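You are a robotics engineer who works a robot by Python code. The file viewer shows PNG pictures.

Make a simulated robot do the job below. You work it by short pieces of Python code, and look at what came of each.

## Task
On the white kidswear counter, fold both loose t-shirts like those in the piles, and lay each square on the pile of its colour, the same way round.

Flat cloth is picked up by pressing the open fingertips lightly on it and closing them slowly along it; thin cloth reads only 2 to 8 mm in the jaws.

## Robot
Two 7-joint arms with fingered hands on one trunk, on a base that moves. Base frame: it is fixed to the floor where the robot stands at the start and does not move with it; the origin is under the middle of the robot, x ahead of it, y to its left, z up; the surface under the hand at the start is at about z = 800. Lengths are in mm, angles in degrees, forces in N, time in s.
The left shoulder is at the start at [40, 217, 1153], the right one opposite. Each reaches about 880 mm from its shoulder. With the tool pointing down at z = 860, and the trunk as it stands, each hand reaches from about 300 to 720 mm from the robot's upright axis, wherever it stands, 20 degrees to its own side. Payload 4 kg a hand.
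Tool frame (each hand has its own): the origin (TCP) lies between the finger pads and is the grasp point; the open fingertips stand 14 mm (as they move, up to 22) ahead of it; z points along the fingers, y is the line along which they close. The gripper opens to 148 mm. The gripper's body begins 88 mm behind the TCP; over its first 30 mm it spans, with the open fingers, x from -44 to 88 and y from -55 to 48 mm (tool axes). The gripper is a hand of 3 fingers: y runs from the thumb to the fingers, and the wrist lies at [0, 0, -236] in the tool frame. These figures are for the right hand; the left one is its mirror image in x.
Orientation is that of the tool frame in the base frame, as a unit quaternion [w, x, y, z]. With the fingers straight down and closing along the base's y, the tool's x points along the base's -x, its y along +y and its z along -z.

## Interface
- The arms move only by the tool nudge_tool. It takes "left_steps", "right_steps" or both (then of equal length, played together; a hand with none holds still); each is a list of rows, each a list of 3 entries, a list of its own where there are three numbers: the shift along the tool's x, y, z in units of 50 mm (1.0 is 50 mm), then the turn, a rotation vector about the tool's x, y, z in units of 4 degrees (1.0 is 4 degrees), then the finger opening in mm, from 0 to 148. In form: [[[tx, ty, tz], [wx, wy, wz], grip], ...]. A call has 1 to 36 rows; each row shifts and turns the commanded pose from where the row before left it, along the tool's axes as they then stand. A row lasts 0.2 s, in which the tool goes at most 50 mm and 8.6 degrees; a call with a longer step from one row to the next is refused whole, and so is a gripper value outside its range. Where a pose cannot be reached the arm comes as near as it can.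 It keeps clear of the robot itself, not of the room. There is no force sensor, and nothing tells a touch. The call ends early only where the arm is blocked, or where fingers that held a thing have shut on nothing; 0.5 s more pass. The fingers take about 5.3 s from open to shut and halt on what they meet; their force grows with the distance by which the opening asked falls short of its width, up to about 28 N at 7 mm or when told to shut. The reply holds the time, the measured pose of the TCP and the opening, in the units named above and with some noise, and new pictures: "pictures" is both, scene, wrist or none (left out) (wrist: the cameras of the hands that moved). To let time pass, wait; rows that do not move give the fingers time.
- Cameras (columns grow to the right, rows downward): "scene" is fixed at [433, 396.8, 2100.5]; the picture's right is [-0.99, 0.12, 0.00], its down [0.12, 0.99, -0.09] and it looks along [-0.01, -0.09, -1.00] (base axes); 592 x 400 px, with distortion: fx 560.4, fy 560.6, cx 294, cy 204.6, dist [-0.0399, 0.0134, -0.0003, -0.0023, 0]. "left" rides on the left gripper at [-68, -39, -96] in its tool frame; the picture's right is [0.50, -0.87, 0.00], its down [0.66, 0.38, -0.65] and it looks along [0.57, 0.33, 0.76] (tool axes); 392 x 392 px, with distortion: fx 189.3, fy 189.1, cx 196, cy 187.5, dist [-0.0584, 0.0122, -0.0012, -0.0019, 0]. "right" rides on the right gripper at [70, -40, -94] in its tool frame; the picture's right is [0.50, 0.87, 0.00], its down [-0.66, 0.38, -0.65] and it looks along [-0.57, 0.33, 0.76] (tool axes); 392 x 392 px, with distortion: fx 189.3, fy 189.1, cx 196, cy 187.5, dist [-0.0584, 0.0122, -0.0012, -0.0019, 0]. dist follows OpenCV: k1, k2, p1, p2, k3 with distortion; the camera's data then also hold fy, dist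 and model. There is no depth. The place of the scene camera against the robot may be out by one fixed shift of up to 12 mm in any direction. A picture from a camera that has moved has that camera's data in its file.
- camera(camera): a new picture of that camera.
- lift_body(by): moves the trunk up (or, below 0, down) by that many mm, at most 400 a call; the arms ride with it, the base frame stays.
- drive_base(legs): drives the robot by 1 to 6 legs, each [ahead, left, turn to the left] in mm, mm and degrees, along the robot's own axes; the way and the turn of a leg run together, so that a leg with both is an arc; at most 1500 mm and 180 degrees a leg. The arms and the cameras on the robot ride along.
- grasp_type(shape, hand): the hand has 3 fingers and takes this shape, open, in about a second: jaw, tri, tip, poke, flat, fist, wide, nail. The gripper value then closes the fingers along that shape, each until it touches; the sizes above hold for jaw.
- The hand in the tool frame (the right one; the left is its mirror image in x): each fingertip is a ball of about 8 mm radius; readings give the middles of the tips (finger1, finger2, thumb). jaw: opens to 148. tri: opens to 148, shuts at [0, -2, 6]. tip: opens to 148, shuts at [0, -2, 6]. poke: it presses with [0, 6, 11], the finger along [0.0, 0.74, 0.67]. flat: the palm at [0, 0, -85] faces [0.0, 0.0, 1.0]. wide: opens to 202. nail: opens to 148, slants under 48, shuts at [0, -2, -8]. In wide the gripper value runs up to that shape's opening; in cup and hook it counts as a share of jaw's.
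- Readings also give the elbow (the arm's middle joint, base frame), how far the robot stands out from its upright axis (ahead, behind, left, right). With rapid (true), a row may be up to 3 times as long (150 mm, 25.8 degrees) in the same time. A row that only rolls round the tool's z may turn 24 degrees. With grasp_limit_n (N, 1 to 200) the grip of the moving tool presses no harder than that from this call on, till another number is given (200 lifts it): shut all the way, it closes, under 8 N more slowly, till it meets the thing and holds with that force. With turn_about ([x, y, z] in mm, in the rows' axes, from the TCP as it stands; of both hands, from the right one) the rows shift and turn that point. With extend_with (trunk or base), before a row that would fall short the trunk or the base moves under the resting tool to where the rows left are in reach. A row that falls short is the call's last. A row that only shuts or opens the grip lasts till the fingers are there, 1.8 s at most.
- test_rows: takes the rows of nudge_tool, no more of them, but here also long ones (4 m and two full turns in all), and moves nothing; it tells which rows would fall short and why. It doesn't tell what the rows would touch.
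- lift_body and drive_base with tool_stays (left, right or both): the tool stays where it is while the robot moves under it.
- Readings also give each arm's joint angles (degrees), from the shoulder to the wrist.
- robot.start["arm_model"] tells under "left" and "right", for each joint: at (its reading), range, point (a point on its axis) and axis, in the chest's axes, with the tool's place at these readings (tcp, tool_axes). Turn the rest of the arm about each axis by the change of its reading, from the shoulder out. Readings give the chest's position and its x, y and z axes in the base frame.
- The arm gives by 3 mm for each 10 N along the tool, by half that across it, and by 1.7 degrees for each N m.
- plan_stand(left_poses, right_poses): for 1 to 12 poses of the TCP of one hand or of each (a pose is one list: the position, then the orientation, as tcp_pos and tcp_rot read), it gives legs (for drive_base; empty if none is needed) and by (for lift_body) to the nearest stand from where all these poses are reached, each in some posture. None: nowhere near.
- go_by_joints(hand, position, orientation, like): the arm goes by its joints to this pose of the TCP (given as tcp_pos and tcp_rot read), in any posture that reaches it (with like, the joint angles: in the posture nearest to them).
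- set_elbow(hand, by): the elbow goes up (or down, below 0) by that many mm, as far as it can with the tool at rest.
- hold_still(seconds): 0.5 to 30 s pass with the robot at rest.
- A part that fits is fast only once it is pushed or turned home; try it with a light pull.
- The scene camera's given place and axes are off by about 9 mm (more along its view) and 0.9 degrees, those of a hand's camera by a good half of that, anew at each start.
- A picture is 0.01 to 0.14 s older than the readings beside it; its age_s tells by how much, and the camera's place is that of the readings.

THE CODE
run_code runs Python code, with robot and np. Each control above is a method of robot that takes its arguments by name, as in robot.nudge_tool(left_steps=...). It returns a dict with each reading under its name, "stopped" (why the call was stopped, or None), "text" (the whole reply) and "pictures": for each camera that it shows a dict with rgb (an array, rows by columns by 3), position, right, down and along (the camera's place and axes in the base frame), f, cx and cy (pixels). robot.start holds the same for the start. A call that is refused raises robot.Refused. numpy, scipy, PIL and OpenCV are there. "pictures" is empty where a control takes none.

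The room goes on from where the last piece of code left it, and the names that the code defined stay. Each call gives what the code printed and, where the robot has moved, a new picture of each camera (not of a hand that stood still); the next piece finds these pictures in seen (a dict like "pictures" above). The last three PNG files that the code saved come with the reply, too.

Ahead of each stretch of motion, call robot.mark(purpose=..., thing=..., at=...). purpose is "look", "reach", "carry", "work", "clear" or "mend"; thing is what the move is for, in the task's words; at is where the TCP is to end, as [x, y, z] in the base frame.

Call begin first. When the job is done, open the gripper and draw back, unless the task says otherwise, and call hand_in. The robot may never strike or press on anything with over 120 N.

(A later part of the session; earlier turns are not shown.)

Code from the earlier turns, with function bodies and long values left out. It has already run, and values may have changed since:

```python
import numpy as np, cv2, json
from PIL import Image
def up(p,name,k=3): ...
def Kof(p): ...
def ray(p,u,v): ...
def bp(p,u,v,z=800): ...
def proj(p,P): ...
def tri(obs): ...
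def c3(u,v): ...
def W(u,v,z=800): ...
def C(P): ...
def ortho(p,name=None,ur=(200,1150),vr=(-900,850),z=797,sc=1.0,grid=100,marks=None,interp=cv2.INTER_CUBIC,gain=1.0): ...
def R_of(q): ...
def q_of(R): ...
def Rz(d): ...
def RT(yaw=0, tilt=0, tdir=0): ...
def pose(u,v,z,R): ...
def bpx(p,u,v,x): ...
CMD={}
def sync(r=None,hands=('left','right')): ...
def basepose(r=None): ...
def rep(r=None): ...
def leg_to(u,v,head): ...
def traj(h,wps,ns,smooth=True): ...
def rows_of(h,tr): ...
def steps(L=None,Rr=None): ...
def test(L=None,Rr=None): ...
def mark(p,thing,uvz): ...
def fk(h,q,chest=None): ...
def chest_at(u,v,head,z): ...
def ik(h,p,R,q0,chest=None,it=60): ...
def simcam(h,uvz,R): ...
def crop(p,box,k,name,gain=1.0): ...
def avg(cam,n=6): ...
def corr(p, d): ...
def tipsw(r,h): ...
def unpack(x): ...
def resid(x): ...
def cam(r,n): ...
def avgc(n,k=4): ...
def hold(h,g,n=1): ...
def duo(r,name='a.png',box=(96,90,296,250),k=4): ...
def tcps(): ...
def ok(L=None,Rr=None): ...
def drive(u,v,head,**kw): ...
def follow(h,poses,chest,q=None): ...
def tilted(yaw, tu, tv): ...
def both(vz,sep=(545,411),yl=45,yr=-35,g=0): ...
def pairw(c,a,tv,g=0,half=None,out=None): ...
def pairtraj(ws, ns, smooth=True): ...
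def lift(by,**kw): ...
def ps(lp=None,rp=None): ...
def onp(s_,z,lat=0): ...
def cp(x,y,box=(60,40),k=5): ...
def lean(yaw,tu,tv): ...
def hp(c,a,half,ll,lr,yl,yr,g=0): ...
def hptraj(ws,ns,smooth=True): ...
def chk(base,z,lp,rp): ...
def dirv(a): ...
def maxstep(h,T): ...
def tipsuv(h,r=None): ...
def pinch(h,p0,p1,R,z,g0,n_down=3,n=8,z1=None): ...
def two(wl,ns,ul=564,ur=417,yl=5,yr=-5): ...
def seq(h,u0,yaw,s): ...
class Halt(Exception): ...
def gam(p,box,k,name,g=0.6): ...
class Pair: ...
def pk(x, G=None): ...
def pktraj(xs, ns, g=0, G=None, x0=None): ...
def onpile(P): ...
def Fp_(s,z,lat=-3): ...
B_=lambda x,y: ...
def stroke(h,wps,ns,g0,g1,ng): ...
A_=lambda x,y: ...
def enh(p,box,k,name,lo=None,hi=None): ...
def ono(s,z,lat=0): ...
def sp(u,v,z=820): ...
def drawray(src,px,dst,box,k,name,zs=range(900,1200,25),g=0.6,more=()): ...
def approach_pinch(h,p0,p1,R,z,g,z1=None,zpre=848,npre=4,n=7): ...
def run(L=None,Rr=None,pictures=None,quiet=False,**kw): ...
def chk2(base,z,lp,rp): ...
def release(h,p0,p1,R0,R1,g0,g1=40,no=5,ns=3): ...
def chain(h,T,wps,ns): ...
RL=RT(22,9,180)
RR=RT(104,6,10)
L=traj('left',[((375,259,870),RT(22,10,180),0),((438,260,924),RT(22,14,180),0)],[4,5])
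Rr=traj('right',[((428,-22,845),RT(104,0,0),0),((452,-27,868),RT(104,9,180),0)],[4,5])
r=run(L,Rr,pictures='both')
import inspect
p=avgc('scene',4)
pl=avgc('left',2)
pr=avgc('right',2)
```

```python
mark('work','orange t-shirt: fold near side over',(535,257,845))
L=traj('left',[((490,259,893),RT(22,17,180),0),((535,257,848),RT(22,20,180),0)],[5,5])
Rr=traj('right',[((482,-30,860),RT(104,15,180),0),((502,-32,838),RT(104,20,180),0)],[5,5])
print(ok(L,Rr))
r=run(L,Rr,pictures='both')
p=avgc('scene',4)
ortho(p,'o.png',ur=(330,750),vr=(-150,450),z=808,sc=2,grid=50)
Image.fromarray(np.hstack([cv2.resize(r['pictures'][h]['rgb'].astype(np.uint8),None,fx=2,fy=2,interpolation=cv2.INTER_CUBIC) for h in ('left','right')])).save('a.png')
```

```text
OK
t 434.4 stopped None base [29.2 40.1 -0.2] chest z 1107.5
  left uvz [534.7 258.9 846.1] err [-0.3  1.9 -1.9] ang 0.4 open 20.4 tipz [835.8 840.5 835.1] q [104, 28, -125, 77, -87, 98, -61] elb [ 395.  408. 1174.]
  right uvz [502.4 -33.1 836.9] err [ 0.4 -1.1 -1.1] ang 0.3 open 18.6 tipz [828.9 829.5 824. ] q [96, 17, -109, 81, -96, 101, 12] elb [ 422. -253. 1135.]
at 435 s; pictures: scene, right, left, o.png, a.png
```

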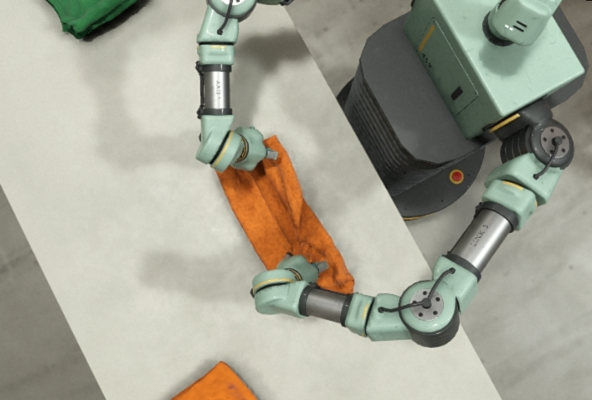

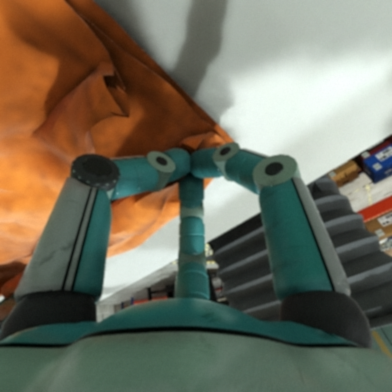

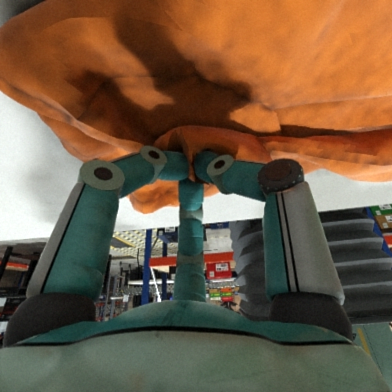

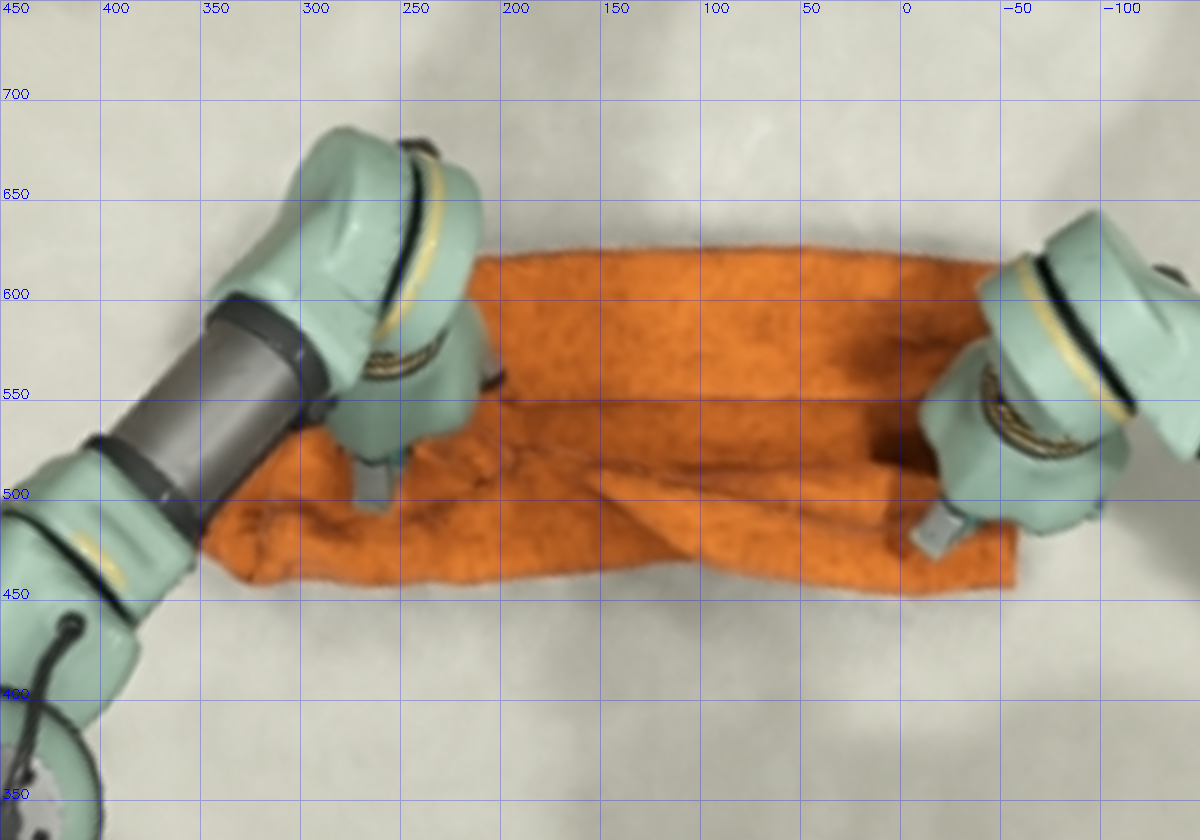

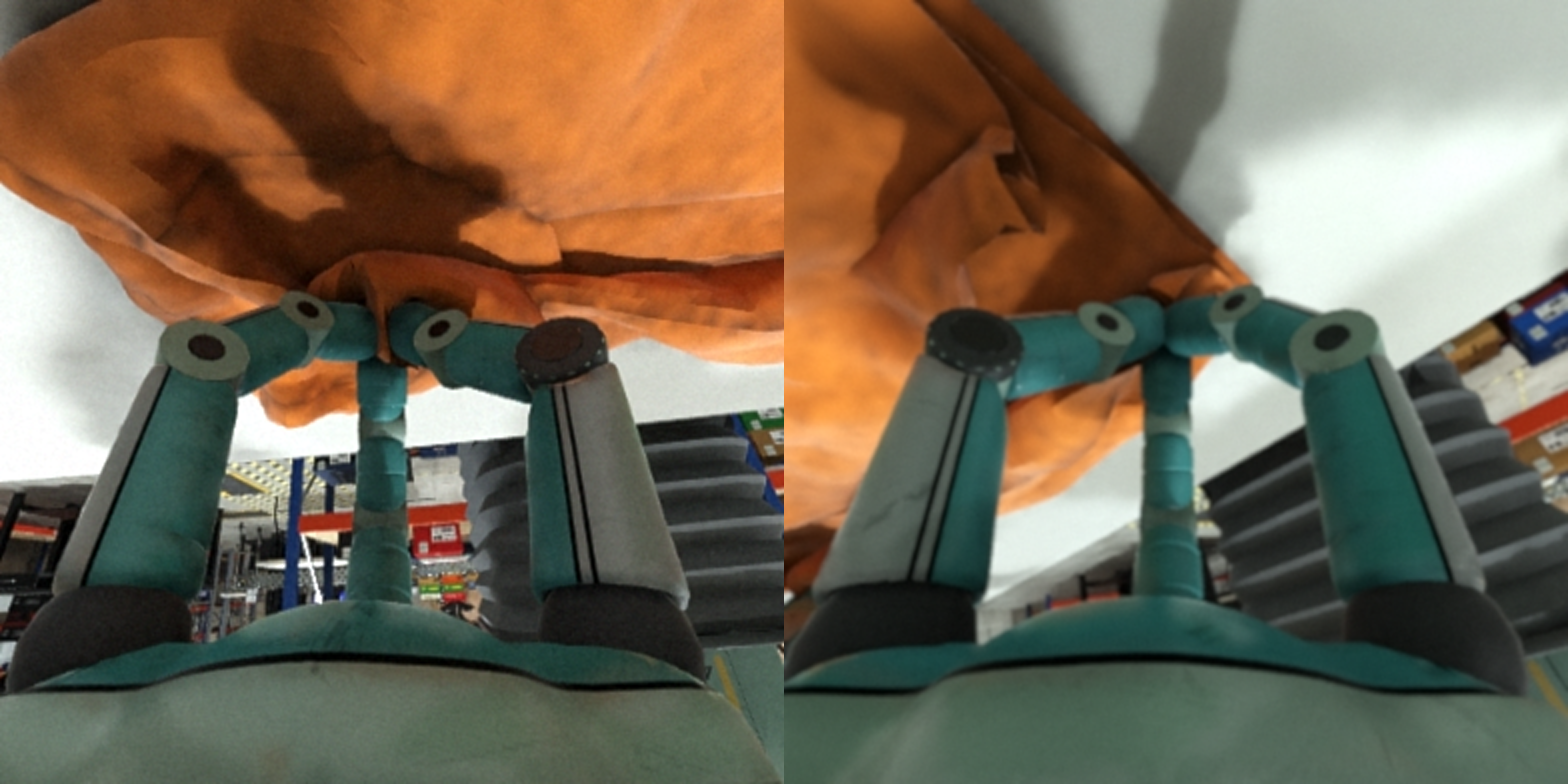

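```python
mark('clear','orange t-shirt: let go of the folded side',(590,257,900))
L=traj('left',[((543,257,840),RT(22,20,180),0)],[2])
Rr=traj('right',[((503,-32,833),RT(104,20,180),0)],[2])
L+=release('left',(543,257,840),(585,257,850),RT(22,20,180),RT(22,22,180),20,46,no=5,ns=3)
Rr+=release('right',(503,-32,833),(528,-32,845),RT(104,20,180),RT(104,22,180),18,44,no=5,ns=3)
L=chain('left',L,[((600,262,905),RT(18,12,180),46)],[4])
Rr=chain('right',Rr,[((538,-32,900),RT(95,12,180),44)],[4])
print(ok(L,Rr))
r=run(L,Rr,pictures='both')
p=avgc('scene',4)
ortho(p,'o.png',ur=(330,750),vr=(-150,450),z=808,sc=2,grid=50)
Image.fromarray(np.hstack([cv2.resize(r['pictures'][h]['rgb'].astype(np.uint8),None,fx=2,fy=2,interpolation=cv2.INTER_CUBIC) for h in ('left','right')])).save('a.png')
```

```text
OK
t 438.7 stopped None base [29.2 40.1 -0.2] chest z 1107.3
  left uvz [598.7 263.8 903.2] err [-1.3  1.8 -1.8] ang 0.3 open 45.8 tipz [884.8 895.7 887.5] q [108, 25, -122, 65, -90, 103, -72] elb [ 398.  388. 1196.]
  right uvz [537.7 -32.8 898.7] err [-0.3 -0.8 -1.3] ang 0.5 open 43.3 tipz [888.3 887.8 878.2] q [103, 17, -108, 80, -97, 103, 20] elb [ 416. -252. 1180.]
at 439 s; pictures: scene, right, left, o.png, a.png
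```

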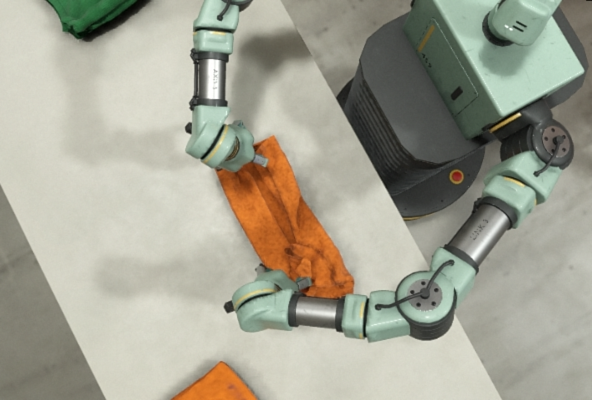

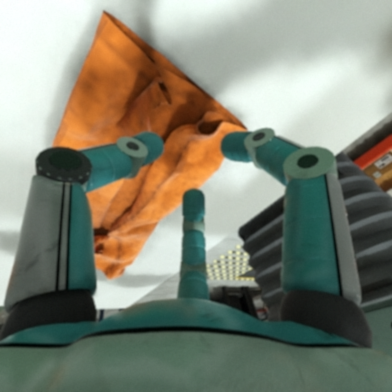

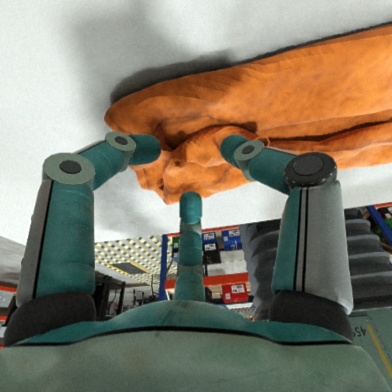

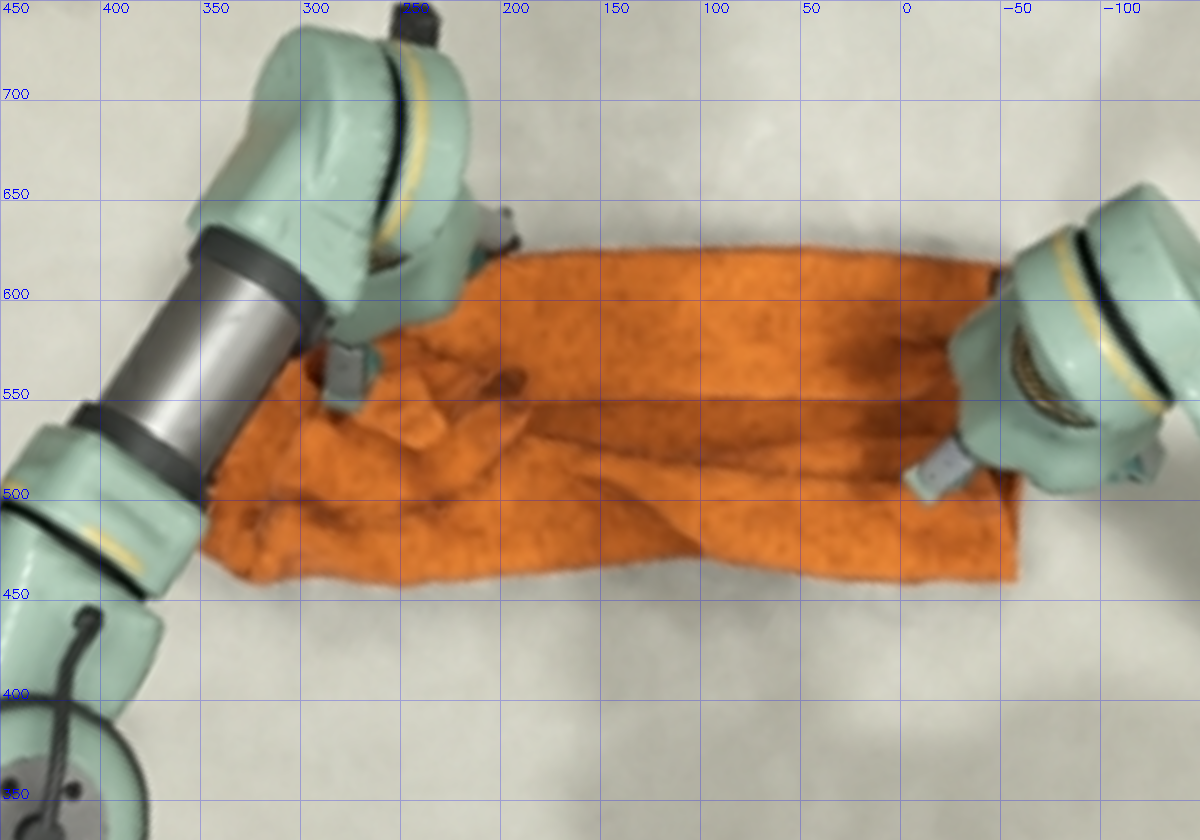

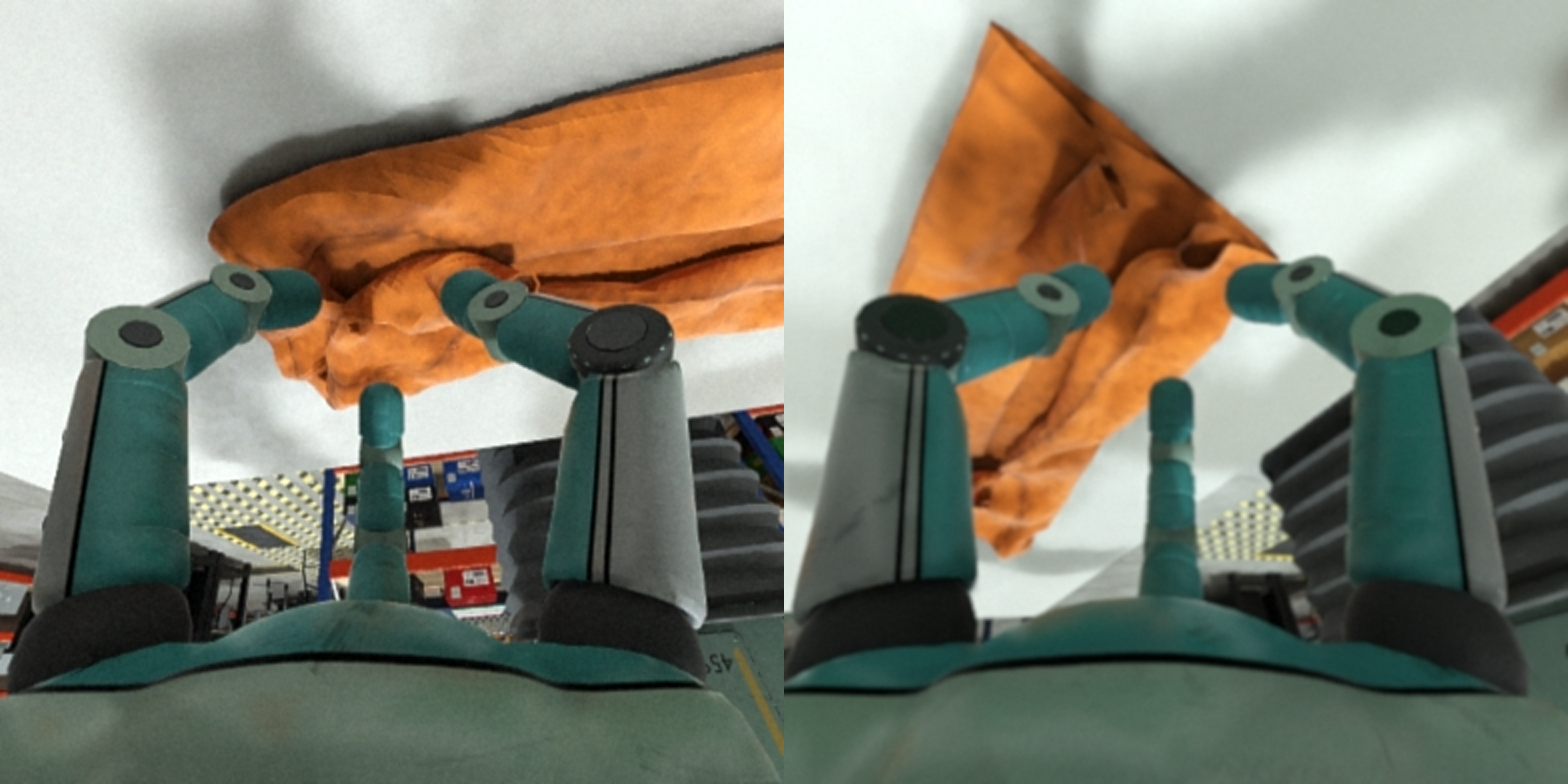

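```python
pl=avgc('left',4); pr=avgc('right',4); ps_=avgc('scene',6)
a=gam(pl,(90,90,330,230),5,'a.png',1.0)
b=gam(pr,(40,170,220,300),6,'b.png',1.0)
ortho(pl,'o.png',ur=(430,660),vr=(100,400),z=815,sc=3,grid=50)
```

```text
at 439 s; pictures: a.png, b.png, o.png
```

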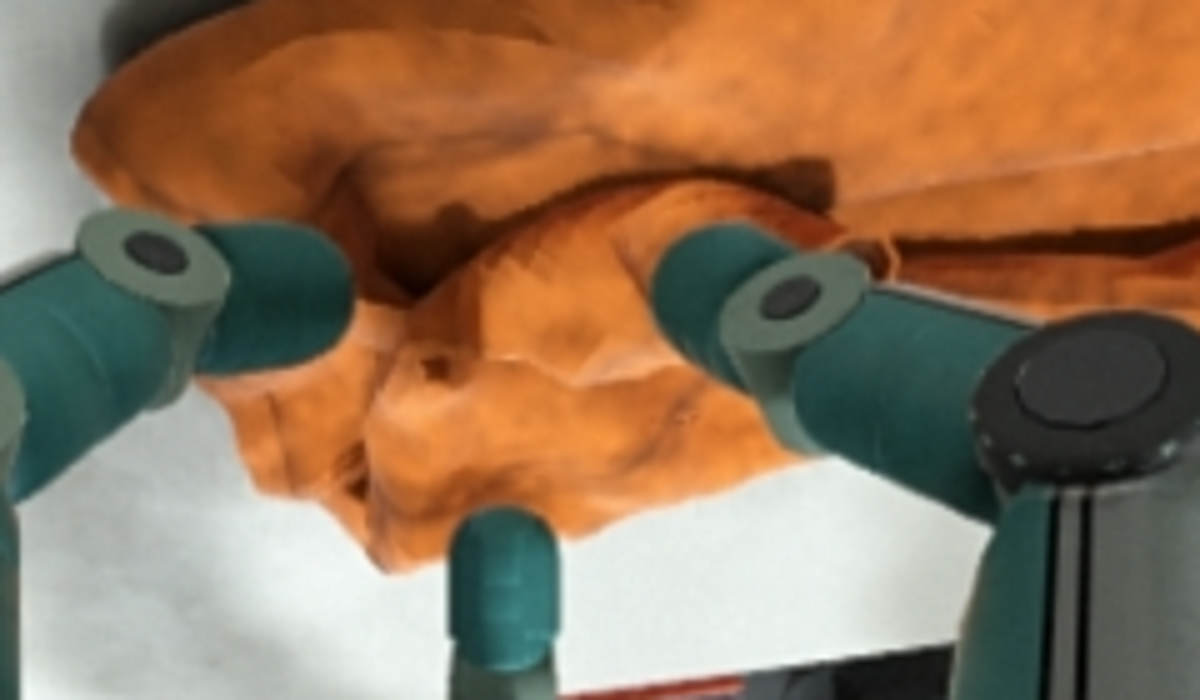

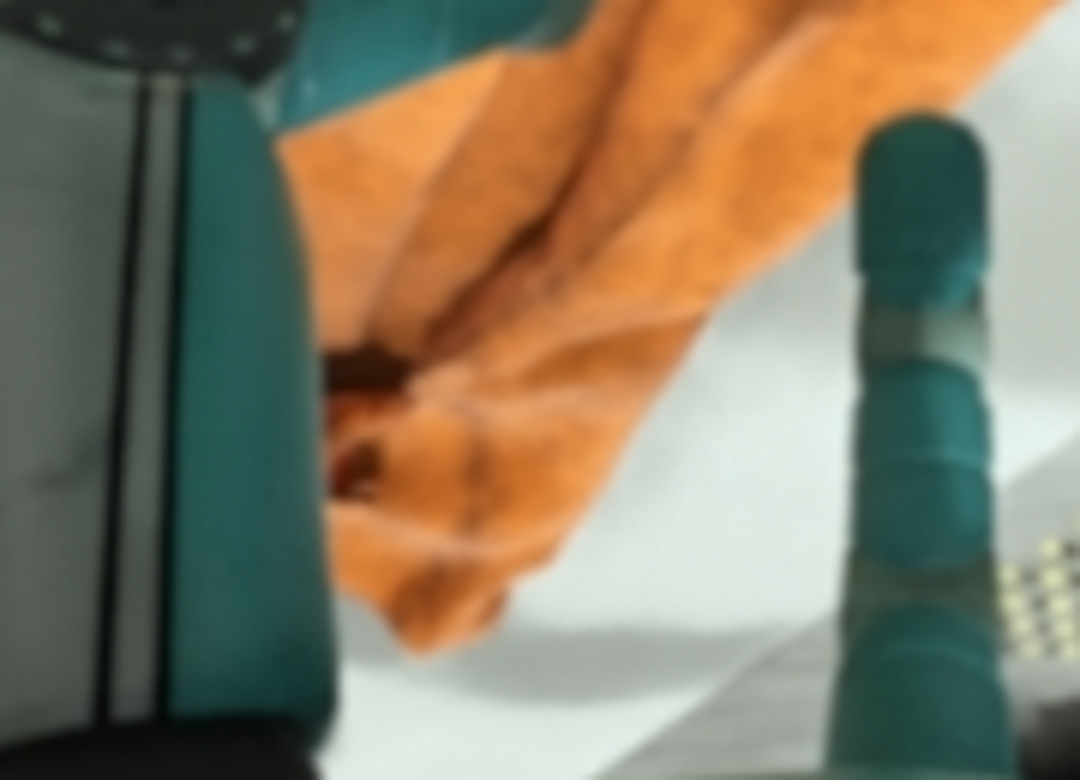

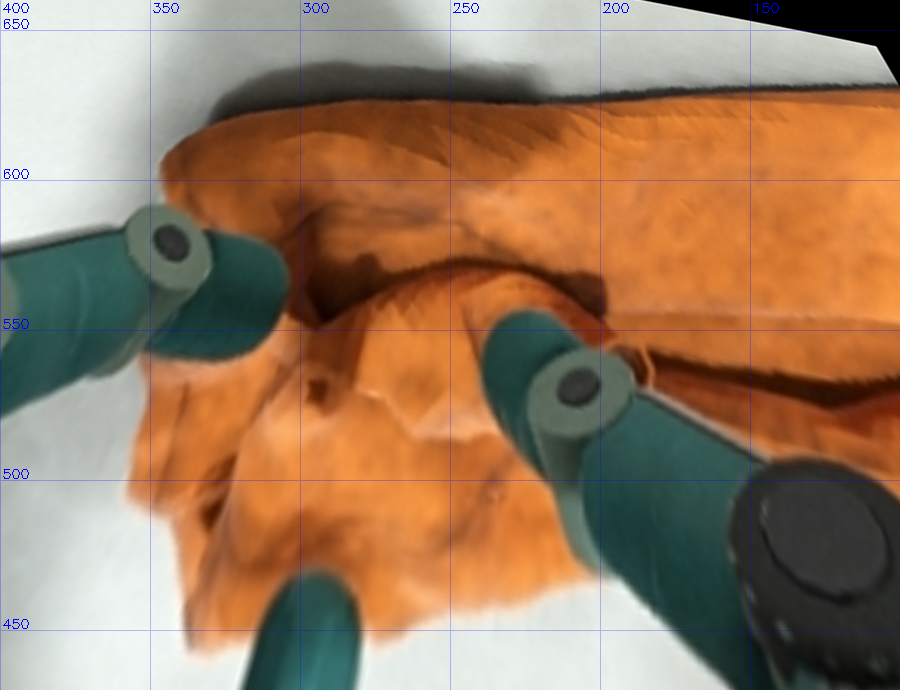

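```python
def sp(u,v,z=808): 
    q=proj(ps_,W(u,v,z)[None])[0]; return (ps_,q[0],q[1])
for nm,a,b in [('flap tip',(pl,205.6,167.6),sp(526.5,237.5)),('flap c2',(pl,185.6,161.6),sp(557,264)),('near corner',(pl,90+385/5,90+573/5),sp(458,325)),('cuff end',(pl,90+890/5,90+245/5),sp(548,186))]:
    X,res=tri([a,b]); print(nm,np.round(C(X),1),res)
X,res=tri([(pl,90+385/5,90+573/5),(pr,40+490/6,170+632/6)]); print(C(X),res)
ortho(ps_,'o.png',ur=(430,660),vr=(100,400),z=815,sc=3,grid=50,gain=1.2)
```

```text
flap tip [527.7 248.3 829.7] [np.float64(11.223660422282578), np.float64(11.223660422282611)]
flap c2 [558.1 269.3 845.8] [np.float64(6.920689827716837), np.float64(6.920689827716786)]
near corner [460.5 326.6 827.5] [np.float64(3.4291816976575116), np.float64(3.4291816976576364)]
cuff end [548.  186.6 822.8] [np.float64(0.29817115185826476), np.float64(0.29817115185822646)]
[460.93686442 330.04118031 827.03338642] [np.float64(0.2406563364842461), np.float64(0.24065633648421358)]
at 439 s; pictures: o.png
```

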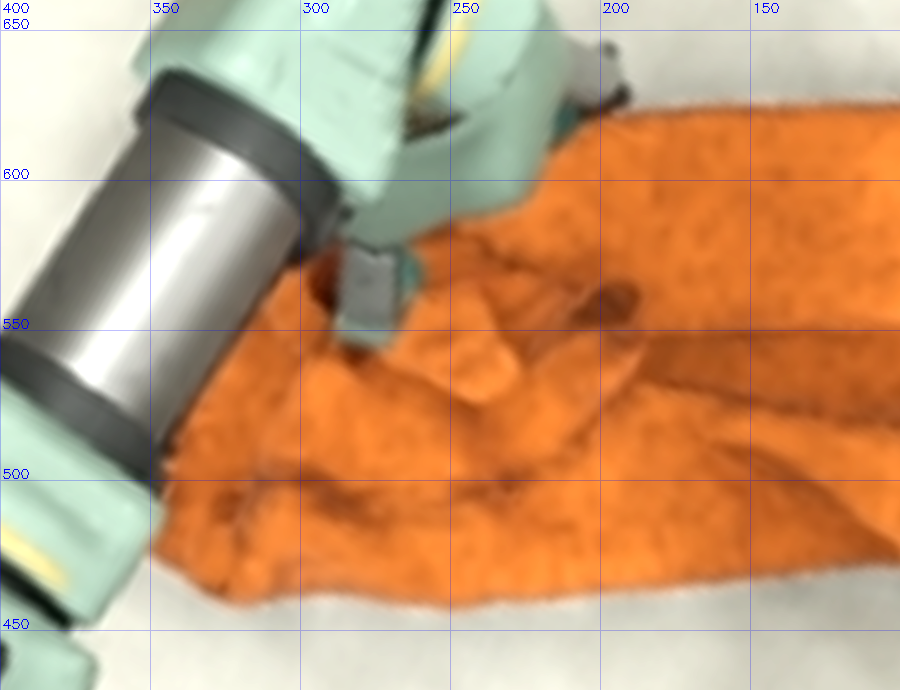

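```python
lp=[((603,322,815),tilted(5,-4,0)),((603,230,915),tilted(5,-4,8)),((603,130,1010),tilted(5,-4,12))]
rp=[((473,318,815),tilted(-5,4,0)),((473,230,915),tilted(-5,4,8)),((473,130,1010),tilted(-5,4,12))]
for b in [(27,320,-26),(27,340,-26),(27,300,-30)]:
    print(b); 
    for o in chk2(b,1107,lp,rp): print('  ',o)
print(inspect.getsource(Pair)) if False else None
print(basepose())
```

```text
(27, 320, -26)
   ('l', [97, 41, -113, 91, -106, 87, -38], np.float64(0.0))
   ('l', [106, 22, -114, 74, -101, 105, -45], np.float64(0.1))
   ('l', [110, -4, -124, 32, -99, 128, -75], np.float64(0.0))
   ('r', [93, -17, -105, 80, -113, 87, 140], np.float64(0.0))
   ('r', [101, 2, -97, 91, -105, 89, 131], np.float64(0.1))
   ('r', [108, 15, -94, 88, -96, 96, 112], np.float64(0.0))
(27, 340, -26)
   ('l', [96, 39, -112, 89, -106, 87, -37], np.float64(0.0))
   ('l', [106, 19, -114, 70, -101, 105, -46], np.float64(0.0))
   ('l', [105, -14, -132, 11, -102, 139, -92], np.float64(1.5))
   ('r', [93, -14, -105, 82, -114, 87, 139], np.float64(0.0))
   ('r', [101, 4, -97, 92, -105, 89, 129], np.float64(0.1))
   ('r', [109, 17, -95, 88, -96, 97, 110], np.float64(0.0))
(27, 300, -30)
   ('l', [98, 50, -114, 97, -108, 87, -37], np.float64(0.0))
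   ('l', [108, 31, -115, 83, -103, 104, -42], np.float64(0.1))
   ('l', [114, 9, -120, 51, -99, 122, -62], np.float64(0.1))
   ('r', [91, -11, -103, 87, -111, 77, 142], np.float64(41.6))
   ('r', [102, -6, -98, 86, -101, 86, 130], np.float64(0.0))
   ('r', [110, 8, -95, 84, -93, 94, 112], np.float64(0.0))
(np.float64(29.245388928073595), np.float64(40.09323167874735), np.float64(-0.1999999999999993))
at 439 s; pictures: none, as the robot has not moved
```

```python
mark('reach','orange t-shirt: shoulder corners',(603,322,880))
r=drive(28,325,-26)
p=avgc('scene',4)
ortho(p,'o.png',ur=(330,750),vr=(-150,450),z=812,sc=2,grid=50)
print(tcps())
```

```text
t 441.1 stopped None base [ 18.5 327.9 -25.8] chest z 1107.3
  left uvz [635.7 281.4 903.3] err [0. 0. 0.] ang 0.0 open 45.8 tipz [885.  895.8 887.6] q [108, 25, -122, 65, -90, 103, -72] elb [ 508.  480. 1196.]
  right uvz [453.2  39.9 899.2] err [0. 0. 0.] ang 0.0 open 43.3 tipz [888.8 888.5 878.7] q [103, 17, -108, 80, -97, 103, 20] elb [ 248. -108. 1180.]
[array([635.72163658, 281.44385014, 903.3       ]), array([453.19968821,  39.88800077, 899.2       ])]
at 441 s; pictures: scene, right, left, o.png
```

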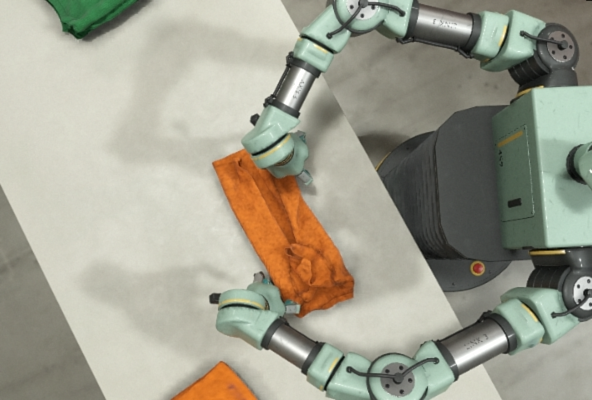

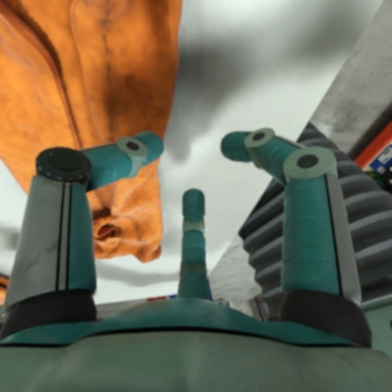

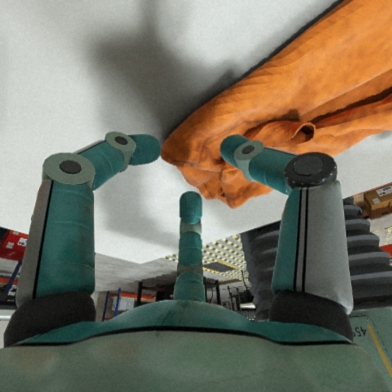

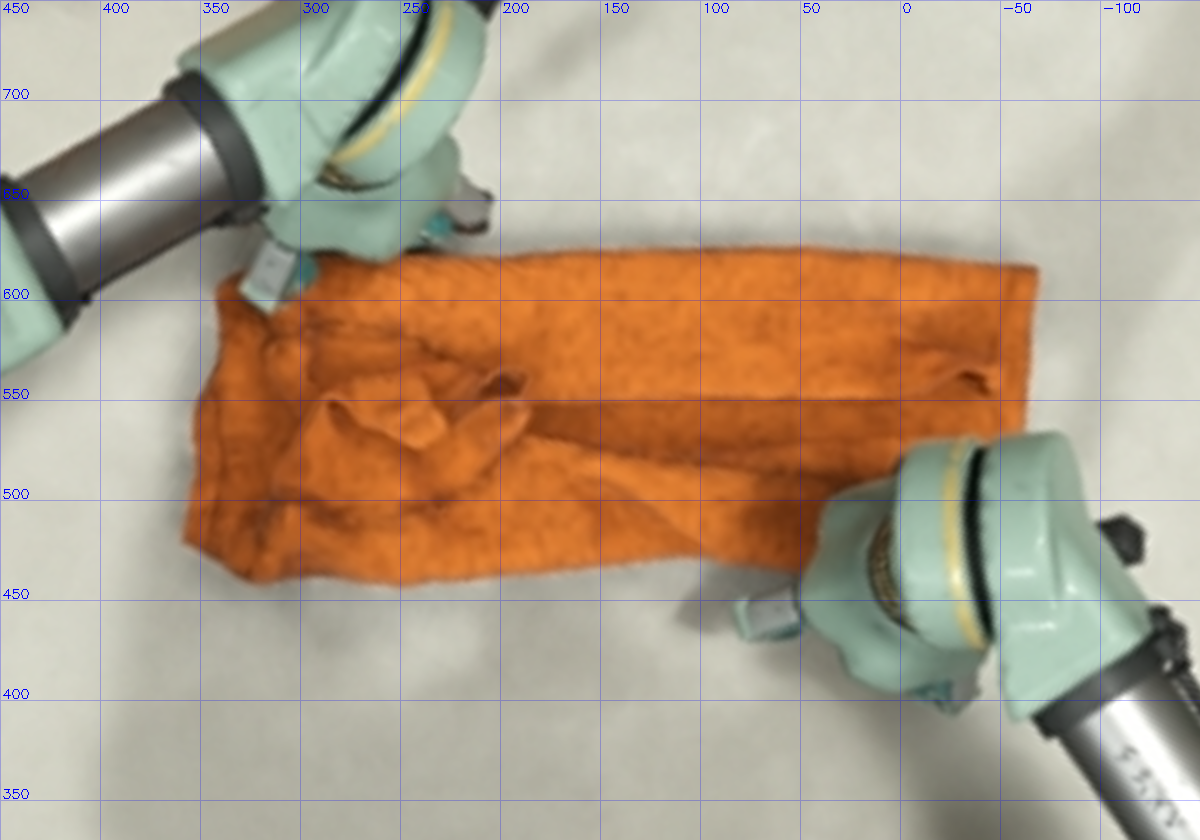

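```python
RL=tilted(5,-4,0); RR=tilted(-5,4,0)
L=traj('left',[((620,305,892),tilted(0,-8,0),40),((607,322,868),RL,38)],[6,6])
Rr=traj('right',[((462,200,895),tilted(27,-2,0),40),((470,318,872),RR,38)],[6,6])
print(ok(L,Rr),maxstep('right',Rr))
r=run(L,Rr,pictures='both')
pl=avgc('left',3); pr=avgc('right',3)
a=ortho(pl,None,ur=(540,680),vr=(250,400),z=812,sc=4,grid=50,marks=[t for t in tipsuv('left')])
b=ortho(pr,None,ur=(420,560),vr=(250,400),z=818,sc=4,grid=50,marks=[t for t in tipsuv('right')])
Image.fromarray(np.hstack([a,b])).save('o.png')
Image.fromarray(np.hstack([cv2.resize(x['rgb'].astype(np.uint8),None,fx=2,fy=2,interpolation=cv2.INTER_CUBIC) for x in (pl,pr)])).save('a.png')
```

```text
OK (np.float64(29.7), np.float64(7.4))
t 444.2 stopped None base [ 18.5 327.8 -25.8] chest z 1107.3
  left uvz [606.6 321.4 867.5] err [-0.4 -0.6 -0.5] ang 0.2 open 37.4 tipz [851.1 855.3 853.2] q [108, 39, -120, 91, -98, 87, -40] elb [ 506.  567. 1186.]
  right uvz [469.9 317.6 872. ] err [-0.1 -0.4 -0. ] ang 0.1 open 38.7 tipz [856.  860.2 857.7] q [97, -14, -98, 83, -116, 96, 137] elb [ 327.   70. 1146.]
at 444 s; pictures: scene, right, left, o.png, a.png
```

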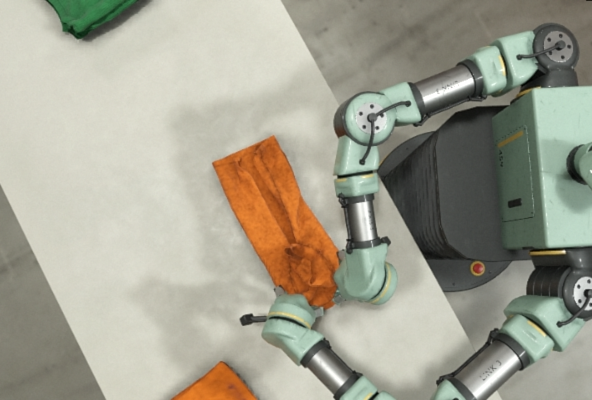

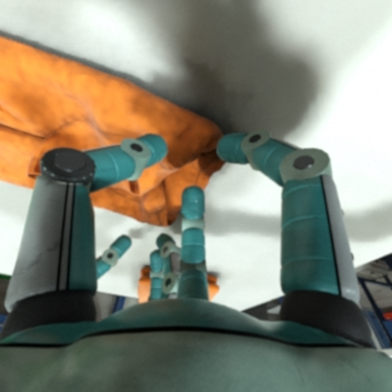

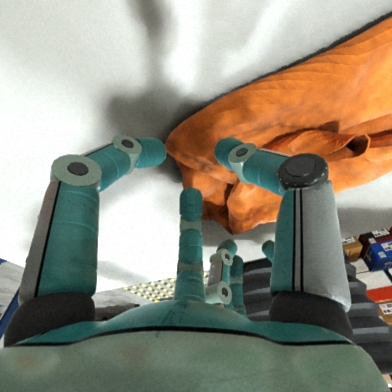

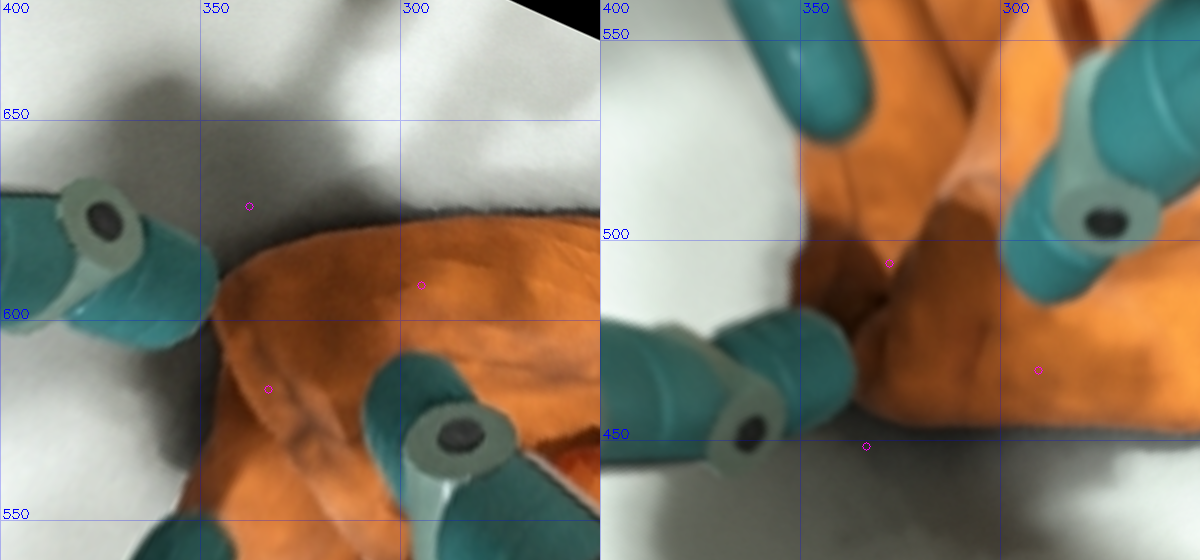

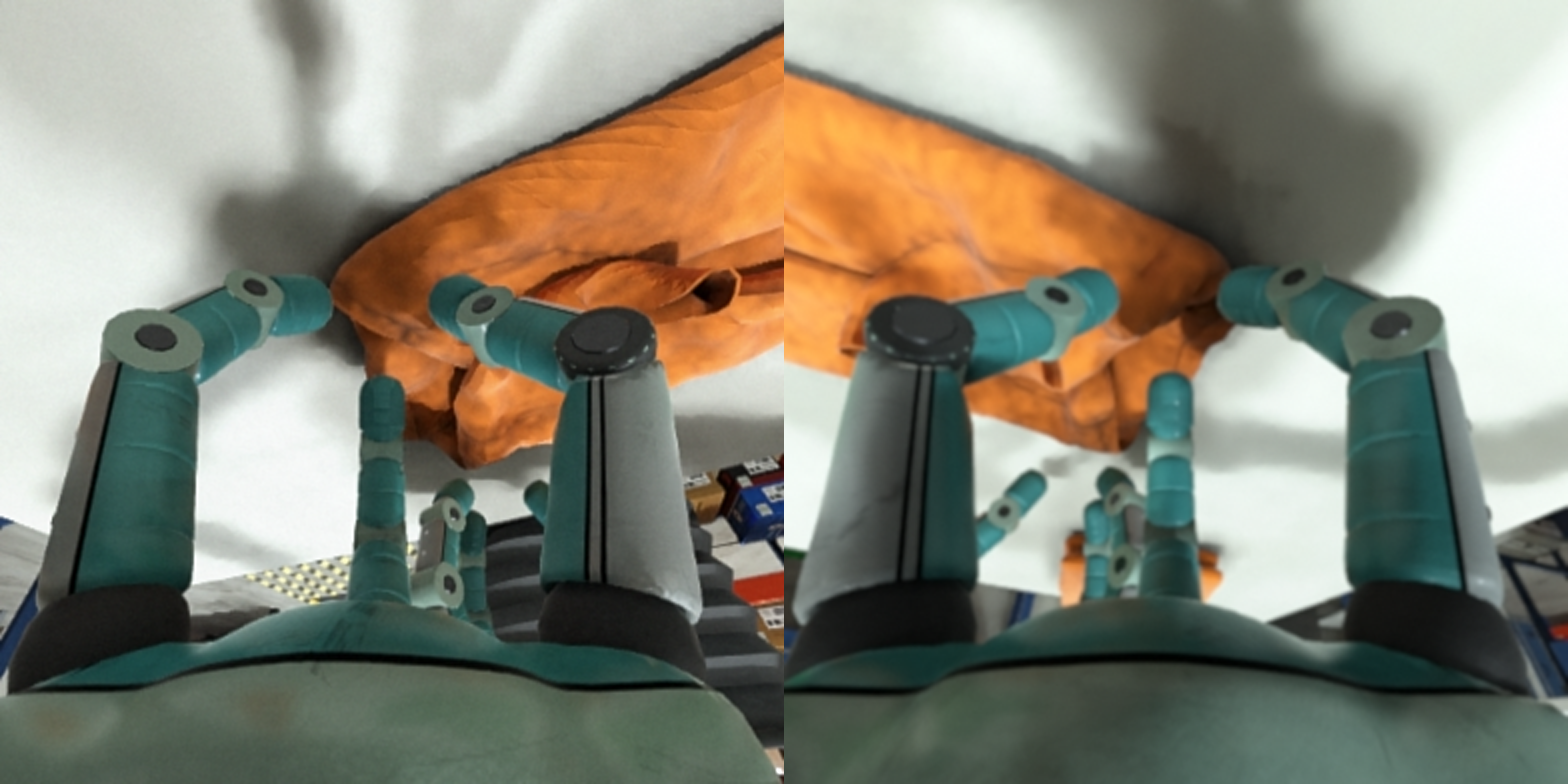

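```python
gam(pl,(140,110,290,250),6,'a.png',0.8)
gam(pr,(110,110,260,250),6,'b.png',0.8)
for nm,a,b in [('far corner',(pl,166,143),(pr,171,226)),('near corner',(pl,232,234),(pr,222,134)),('collar near tip',(pl,203,221),(pr,222,165))]:
    X,res=tri([a,b]); print(nm,np.round(C(X),1),np.round(res,1))
```

```text
far corner [611.2 342.8 815.1] [0.8 0.8]
near corner [457.1 332.5 824.3] [1.1 1.1]
collar near tip [491.5 356.5 814.1] [2.5 2.5]
at 444 s; pictures: a.png, b.png
```

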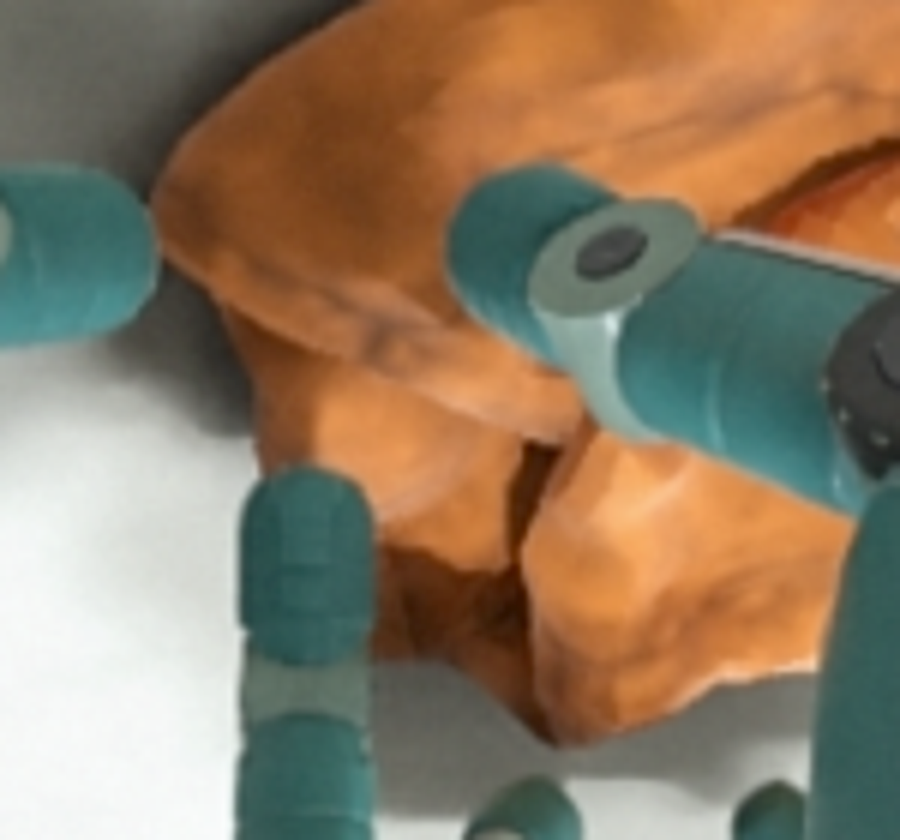

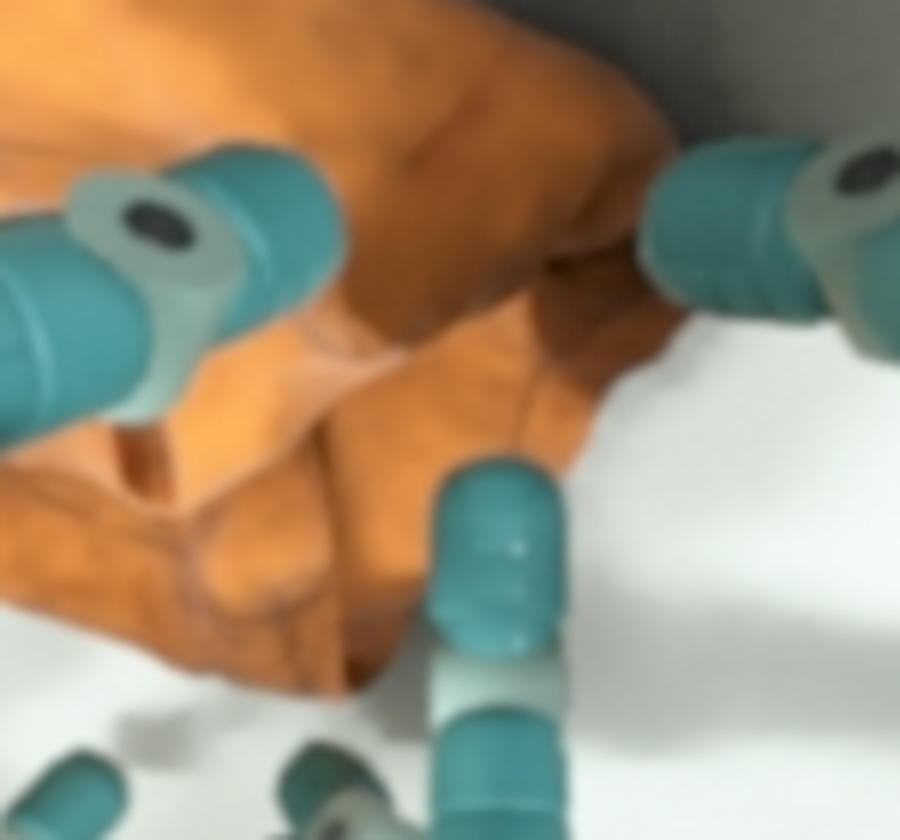

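```python
RL=tilted(5,-5,0); RR=tilted(-5,5,0)
mark('reach','orange t-shirt: pinch the shoulder corners',(602,324,815))
L=pinch('left',(608,324),(602,324),RL,816.5,38,n_down=4,n=8,z1=815.5); L+=[L[-1]]*2
Rr=pinch('right',(469,318),(475,319),RR,816.5,38,n_down=4,n=8,z1=815.5); Rr+=[Rr[-1]]*2
print(ok(L,Rr))
r=run(L,Rr,pictures='both')
duo(r,'a.png',box=(96,90,296,250),k=4)
p=avgc('scene',4)
ortho(p,'o.png',ur=(330,750),vr=(-150,450),z=812,sc=2,grid=50)
```

```text
OK
t 449.2 stopped None base [ 18.5 327.8 -25.8] chest z 1107.3
  left uvz [602.3 323.1 815.5] err [ 0.3 -0.9  0. ] ang 0.3 open 19.9 tipz [805.6 808.3 805.1] q [101, 38, -120, 90, -99, 82, -38] elb [ 512.  562. 1154.]
  right uvz [474.3 319.3 815.5] err [-0.7  0.3  0. ] ang 0.2 open 17.0 tipz [805.  805.9 806.2] q [91, -15, -102, 82, -120, 92, 139] elb [ 330.   74. 1108.]
at 449 s; pictures: scene, right, left, a.png, o.png
```

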